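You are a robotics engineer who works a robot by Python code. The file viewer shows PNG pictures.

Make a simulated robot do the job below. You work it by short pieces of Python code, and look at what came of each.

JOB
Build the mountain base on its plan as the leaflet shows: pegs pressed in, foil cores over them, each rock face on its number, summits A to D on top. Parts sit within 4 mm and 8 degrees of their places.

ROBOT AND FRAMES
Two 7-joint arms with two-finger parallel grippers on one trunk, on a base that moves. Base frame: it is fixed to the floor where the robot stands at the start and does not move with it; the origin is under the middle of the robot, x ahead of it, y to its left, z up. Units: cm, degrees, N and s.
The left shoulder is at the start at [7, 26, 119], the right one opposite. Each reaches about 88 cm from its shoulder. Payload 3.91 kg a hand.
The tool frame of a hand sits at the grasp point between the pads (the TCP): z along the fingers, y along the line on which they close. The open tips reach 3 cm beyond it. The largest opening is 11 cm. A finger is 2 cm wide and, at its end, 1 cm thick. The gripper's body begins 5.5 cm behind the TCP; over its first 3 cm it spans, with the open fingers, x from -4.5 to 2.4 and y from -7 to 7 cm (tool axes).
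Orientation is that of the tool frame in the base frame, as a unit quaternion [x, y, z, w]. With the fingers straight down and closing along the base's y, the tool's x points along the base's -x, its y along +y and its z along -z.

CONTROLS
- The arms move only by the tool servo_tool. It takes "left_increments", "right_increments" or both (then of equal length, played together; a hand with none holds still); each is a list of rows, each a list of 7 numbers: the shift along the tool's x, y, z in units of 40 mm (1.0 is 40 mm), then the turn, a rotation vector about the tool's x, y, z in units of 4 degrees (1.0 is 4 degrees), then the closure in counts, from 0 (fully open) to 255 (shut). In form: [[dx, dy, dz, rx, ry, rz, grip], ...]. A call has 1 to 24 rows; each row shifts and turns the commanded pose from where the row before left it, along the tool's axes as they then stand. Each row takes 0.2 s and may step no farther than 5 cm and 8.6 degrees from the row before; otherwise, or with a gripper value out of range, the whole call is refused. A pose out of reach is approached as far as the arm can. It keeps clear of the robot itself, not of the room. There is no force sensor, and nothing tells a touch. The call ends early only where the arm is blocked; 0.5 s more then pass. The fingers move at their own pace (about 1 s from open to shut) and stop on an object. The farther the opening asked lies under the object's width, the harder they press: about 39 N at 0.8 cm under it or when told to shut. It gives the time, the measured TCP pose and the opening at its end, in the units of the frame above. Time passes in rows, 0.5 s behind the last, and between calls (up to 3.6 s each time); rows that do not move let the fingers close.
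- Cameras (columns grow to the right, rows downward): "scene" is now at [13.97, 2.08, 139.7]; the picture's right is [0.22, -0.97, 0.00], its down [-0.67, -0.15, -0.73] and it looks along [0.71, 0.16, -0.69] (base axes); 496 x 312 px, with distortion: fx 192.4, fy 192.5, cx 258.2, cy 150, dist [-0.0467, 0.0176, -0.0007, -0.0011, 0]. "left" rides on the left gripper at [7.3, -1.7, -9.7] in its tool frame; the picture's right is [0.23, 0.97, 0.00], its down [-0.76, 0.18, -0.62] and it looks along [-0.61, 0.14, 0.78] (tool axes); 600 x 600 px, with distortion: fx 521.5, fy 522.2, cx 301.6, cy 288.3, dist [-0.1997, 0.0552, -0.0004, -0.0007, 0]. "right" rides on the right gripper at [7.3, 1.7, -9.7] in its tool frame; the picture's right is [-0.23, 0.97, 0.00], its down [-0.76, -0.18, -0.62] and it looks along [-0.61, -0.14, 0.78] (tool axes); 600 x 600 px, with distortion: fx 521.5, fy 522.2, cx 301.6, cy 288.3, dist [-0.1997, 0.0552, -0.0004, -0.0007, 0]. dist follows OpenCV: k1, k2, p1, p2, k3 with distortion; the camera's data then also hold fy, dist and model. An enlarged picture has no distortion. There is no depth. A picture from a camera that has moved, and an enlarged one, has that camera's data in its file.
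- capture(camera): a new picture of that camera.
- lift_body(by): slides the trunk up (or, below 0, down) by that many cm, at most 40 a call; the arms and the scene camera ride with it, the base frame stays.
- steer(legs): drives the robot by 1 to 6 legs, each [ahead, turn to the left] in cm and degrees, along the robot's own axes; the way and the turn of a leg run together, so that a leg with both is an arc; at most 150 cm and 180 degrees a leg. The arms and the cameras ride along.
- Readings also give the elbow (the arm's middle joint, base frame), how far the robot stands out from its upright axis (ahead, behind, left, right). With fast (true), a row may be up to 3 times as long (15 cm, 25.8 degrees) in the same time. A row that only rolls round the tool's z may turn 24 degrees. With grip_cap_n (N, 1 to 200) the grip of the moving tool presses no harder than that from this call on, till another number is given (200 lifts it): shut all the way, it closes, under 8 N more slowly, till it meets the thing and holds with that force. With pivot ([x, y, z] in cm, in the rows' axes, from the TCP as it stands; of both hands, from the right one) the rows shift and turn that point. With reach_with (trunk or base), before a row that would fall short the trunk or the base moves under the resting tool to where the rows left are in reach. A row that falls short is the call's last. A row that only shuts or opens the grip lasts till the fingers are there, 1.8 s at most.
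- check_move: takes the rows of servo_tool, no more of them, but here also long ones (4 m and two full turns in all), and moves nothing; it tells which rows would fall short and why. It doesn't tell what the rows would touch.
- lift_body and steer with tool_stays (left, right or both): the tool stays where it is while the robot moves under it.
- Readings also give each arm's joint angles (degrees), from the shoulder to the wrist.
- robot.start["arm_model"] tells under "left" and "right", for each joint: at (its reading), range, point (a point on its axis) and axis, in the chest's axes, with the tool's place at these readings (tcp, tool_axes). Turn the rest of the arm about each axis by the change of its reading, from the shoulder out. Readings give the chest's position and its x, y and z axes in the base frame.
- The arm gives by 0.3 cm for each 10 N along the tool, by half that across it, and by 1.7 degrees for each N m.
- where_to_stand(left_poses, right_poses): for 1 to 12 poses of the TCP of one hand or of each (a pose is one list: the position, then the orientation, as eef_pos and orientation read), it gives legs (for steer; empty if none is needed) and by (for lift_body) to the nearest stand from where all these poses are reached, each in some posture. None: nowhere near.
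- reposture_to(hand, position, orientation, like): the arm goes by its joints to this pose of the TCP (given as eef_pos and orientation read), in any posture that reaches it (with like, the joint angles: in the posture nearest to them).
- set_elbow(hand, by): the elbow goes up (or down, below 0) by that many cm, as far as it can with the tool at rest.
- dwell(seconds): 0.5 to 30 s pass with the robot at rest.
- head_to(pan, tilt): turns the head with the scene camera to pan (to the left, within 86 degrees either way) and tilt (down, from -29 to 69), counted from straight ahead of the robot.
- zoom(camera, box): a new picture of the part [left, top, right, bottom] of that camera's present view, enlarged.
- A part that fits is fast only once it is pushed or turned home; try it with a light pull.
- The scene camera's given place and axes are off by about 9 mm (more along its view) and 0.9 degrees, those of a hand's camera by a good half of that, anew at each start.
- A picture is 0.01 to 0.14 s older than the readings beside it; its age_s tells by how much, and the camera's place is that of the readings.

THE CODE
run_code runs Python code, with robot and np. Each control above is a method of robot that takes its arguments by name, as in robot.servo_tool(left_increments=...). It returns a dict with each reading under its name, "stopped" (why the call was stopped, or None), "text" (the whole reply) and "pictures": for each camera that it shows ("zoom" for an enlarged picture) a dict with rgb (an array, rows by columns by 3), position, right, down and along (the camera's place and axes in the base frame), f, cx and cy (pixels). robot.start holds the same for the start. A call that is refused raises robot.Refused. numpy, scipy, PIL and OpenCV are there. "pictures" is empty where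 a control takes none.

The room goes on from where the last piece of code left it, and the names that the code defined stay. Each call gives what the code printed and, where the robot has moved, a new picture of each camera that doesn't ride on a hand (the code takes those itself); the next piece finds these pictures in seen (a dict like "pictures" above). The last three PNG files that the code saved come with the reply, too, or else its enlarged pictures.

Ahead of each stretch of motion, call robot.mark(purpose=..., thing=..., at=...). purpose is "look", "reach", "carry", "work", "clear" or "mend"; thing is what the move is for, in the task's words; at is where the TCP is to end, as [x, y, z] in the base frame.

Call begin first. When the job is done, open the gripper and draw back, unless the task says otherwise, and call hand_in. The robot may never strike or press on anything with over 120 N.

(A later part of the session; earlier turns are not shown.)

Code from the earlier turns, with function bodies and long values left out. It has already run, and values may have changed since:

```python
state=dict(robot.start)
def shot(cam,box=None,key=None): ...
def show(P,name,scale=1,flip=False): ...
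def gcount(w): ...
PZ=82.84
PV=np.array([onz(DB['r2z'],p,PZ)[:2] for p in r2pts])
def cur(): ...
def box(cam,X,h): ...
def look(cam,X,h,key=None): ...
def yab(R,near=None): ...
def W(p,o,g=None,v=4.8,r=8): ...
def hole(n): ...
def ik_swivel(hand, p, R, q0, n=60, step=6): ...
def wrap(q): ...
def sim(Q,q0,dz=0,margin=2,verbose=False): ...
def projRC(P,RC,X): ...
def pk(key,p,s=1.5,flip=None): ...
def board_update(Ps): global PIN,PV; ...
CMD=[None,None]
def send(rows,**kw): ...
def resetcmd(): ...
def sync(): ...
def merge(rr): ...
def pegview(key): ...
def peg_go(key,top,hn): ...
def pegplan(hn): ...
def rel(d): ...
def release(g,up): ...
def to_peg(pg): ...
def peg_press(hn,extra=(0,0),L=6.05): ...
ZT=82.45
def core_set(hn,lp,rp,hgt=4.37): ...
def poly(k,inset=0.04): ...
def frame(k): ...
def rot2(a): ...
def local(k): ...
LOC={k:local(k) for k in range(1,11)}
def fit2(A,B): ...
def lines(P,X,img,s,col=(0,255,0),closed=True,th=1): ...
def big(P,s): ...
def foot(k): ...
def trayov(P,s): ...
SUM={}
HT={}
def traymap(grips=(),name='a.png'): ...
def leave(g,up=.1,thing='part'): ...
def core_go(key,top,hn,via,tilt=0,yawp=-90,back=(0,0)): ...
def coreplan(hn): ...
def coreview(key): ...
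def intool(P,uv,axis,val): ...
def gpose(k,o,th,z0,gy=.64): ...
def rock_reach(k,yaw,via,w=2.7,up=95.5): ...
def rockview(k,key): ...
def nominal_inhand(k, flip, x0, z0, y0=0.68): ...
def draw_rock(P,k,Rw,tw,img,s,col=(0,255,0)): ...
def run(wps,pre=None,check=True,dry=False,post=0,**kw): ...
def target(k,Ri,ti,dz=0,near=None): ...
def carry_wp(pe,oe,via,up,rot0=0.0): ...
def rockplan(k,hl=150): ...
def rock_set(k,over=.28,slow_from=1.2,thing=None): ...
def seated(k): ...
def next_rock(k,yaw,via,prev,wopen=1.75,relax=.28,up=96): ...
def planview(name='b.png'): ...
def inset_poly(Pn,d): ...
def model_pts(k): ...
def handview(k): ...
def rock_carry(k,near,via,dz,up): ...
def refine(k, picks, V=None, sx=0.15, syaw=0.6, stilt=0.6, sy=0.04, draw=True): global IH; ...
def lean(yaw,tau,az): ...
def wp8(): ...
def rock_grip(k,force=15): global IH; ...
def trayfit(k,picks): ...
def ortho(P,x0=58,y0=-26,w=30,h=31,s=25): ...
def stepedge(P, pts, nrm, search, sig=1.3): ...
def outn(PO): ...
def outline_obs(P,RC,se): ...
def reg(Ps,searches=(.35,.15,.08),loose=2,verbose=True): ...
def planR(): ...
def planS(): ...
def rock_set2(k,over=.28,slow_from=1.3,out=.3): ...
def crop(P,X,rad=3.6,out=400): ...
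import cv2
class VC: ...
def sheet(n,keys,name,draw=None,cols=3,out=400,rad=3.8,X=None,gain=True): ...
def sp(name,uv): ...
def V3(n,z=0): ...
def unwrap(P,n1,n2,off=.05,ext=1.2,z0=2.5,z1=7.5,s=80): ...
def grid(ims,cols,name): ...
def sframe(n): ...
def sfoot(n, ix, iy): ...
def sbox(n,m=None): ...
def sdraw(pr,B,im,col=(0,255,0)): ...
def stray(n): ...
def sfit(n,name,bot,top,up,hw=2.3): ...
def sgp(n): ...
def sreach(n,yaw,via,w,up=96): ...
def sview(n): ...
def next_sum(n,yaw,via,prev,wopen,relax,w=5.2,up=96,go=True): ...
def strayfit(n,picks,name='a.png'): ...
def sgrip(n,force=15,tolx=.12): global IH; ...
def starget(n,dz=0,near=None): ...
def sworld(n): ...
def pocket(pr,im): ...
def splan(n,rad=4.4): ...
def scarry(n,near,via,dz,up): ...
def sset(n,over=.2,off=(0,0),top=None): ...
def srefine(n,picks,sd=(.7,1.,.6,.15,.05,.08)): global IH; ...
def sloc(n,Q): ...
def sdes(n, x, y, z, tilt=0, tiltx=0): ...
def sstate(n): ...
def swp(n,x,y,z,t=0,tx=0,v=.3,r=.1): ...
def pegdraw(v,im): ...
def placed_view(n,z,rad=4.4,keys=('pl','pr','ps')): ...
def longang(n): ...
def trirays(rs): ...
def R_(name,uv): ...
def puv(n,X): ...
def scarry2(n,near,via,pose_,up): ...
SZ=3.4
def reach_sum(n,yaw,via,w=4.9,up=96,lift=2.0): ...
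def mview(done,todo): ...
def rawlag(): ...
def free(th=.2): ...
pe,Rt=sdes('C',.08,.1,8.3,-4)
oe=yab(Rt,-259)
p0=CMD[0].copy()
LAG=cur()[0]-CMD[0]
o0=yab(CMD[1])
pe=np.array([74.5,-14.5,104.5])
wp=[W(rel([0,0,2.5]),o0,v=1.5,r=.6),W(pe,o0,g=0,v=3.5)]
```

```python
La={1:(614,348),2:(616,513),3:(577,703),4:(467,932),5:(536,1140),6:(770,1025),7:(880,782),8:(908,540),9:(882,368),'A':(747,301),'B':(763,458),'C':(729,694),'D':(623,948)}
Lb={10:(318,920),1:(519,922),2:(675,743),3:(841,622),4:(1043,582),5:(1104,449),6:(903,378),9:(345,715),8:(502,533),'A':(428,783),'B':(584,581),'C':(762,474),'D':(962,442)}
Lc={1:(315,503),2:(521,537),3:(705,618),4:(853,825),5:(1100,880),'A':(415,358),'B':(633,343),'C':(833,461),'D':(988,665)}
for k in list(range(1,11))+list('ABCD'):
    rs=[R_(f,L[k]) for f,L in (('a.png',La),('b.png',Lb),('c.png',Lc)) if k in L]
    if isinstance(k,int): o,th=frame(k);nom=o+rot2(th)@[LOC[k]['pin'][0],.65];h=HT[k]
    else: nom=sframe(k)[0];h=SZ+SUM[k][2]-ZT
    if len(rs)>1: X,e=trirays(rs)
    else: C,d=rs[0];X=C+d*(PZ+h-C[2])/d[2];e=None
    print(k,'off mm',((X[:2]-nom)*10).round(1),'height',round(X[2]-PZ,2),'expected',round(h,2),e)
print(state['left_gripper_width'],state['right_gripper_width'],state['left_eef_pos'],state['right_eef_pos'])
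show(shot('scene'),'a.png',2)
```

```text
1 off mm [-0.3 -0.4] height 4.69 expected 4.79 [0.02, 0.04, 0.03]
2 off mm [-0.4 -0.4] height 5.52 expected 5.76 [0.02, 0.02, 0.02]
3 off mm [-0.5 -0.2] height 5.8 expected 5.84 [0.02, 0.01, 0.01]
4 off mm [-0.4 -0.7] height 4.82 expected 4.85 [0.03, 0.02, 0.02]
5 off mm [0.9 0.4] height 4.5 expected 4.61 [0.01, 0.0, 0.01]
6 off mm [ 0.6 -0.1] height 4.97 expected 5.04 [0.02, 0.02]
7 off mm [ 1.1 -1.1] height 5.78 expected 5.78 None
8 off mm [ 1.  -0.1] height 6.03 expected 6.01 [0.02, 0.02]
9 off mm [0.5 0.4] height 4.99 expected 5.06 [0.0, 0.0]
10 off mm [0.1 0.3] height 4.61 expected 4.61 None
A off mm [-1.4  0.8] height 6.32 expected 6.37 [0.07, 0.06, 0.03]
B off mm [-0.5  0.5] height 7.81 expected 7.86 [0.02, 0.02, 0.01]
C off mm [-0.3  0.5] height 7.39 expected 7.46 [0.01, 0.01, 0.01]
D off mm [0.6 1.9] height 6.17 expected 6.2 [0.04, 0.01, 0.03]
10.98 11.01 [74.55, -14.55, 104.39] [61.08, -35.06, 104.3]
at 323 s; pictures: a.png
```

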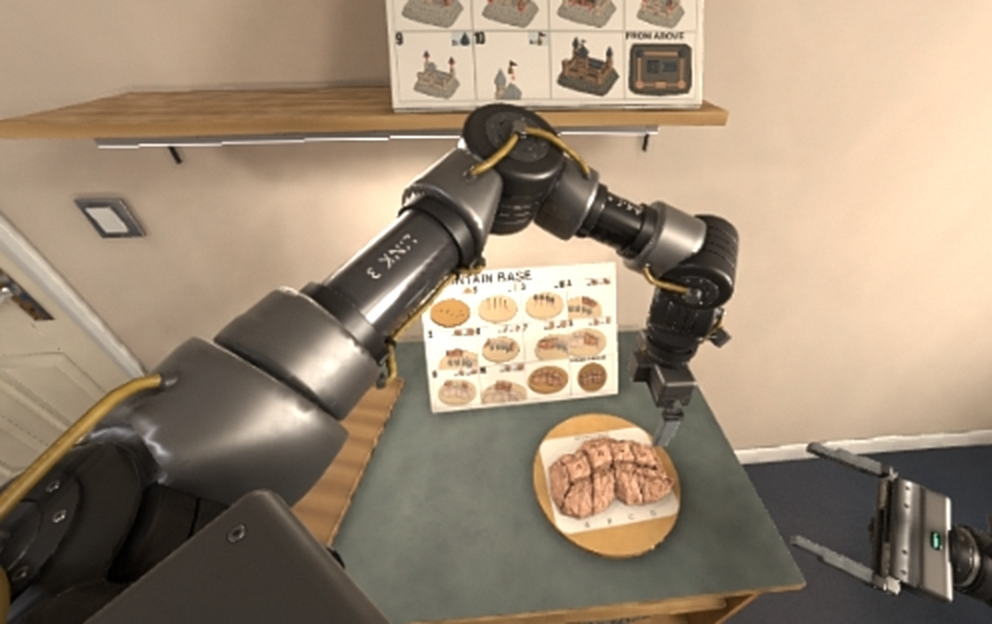

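Request:
hand_in()

```text
Handed in.
```

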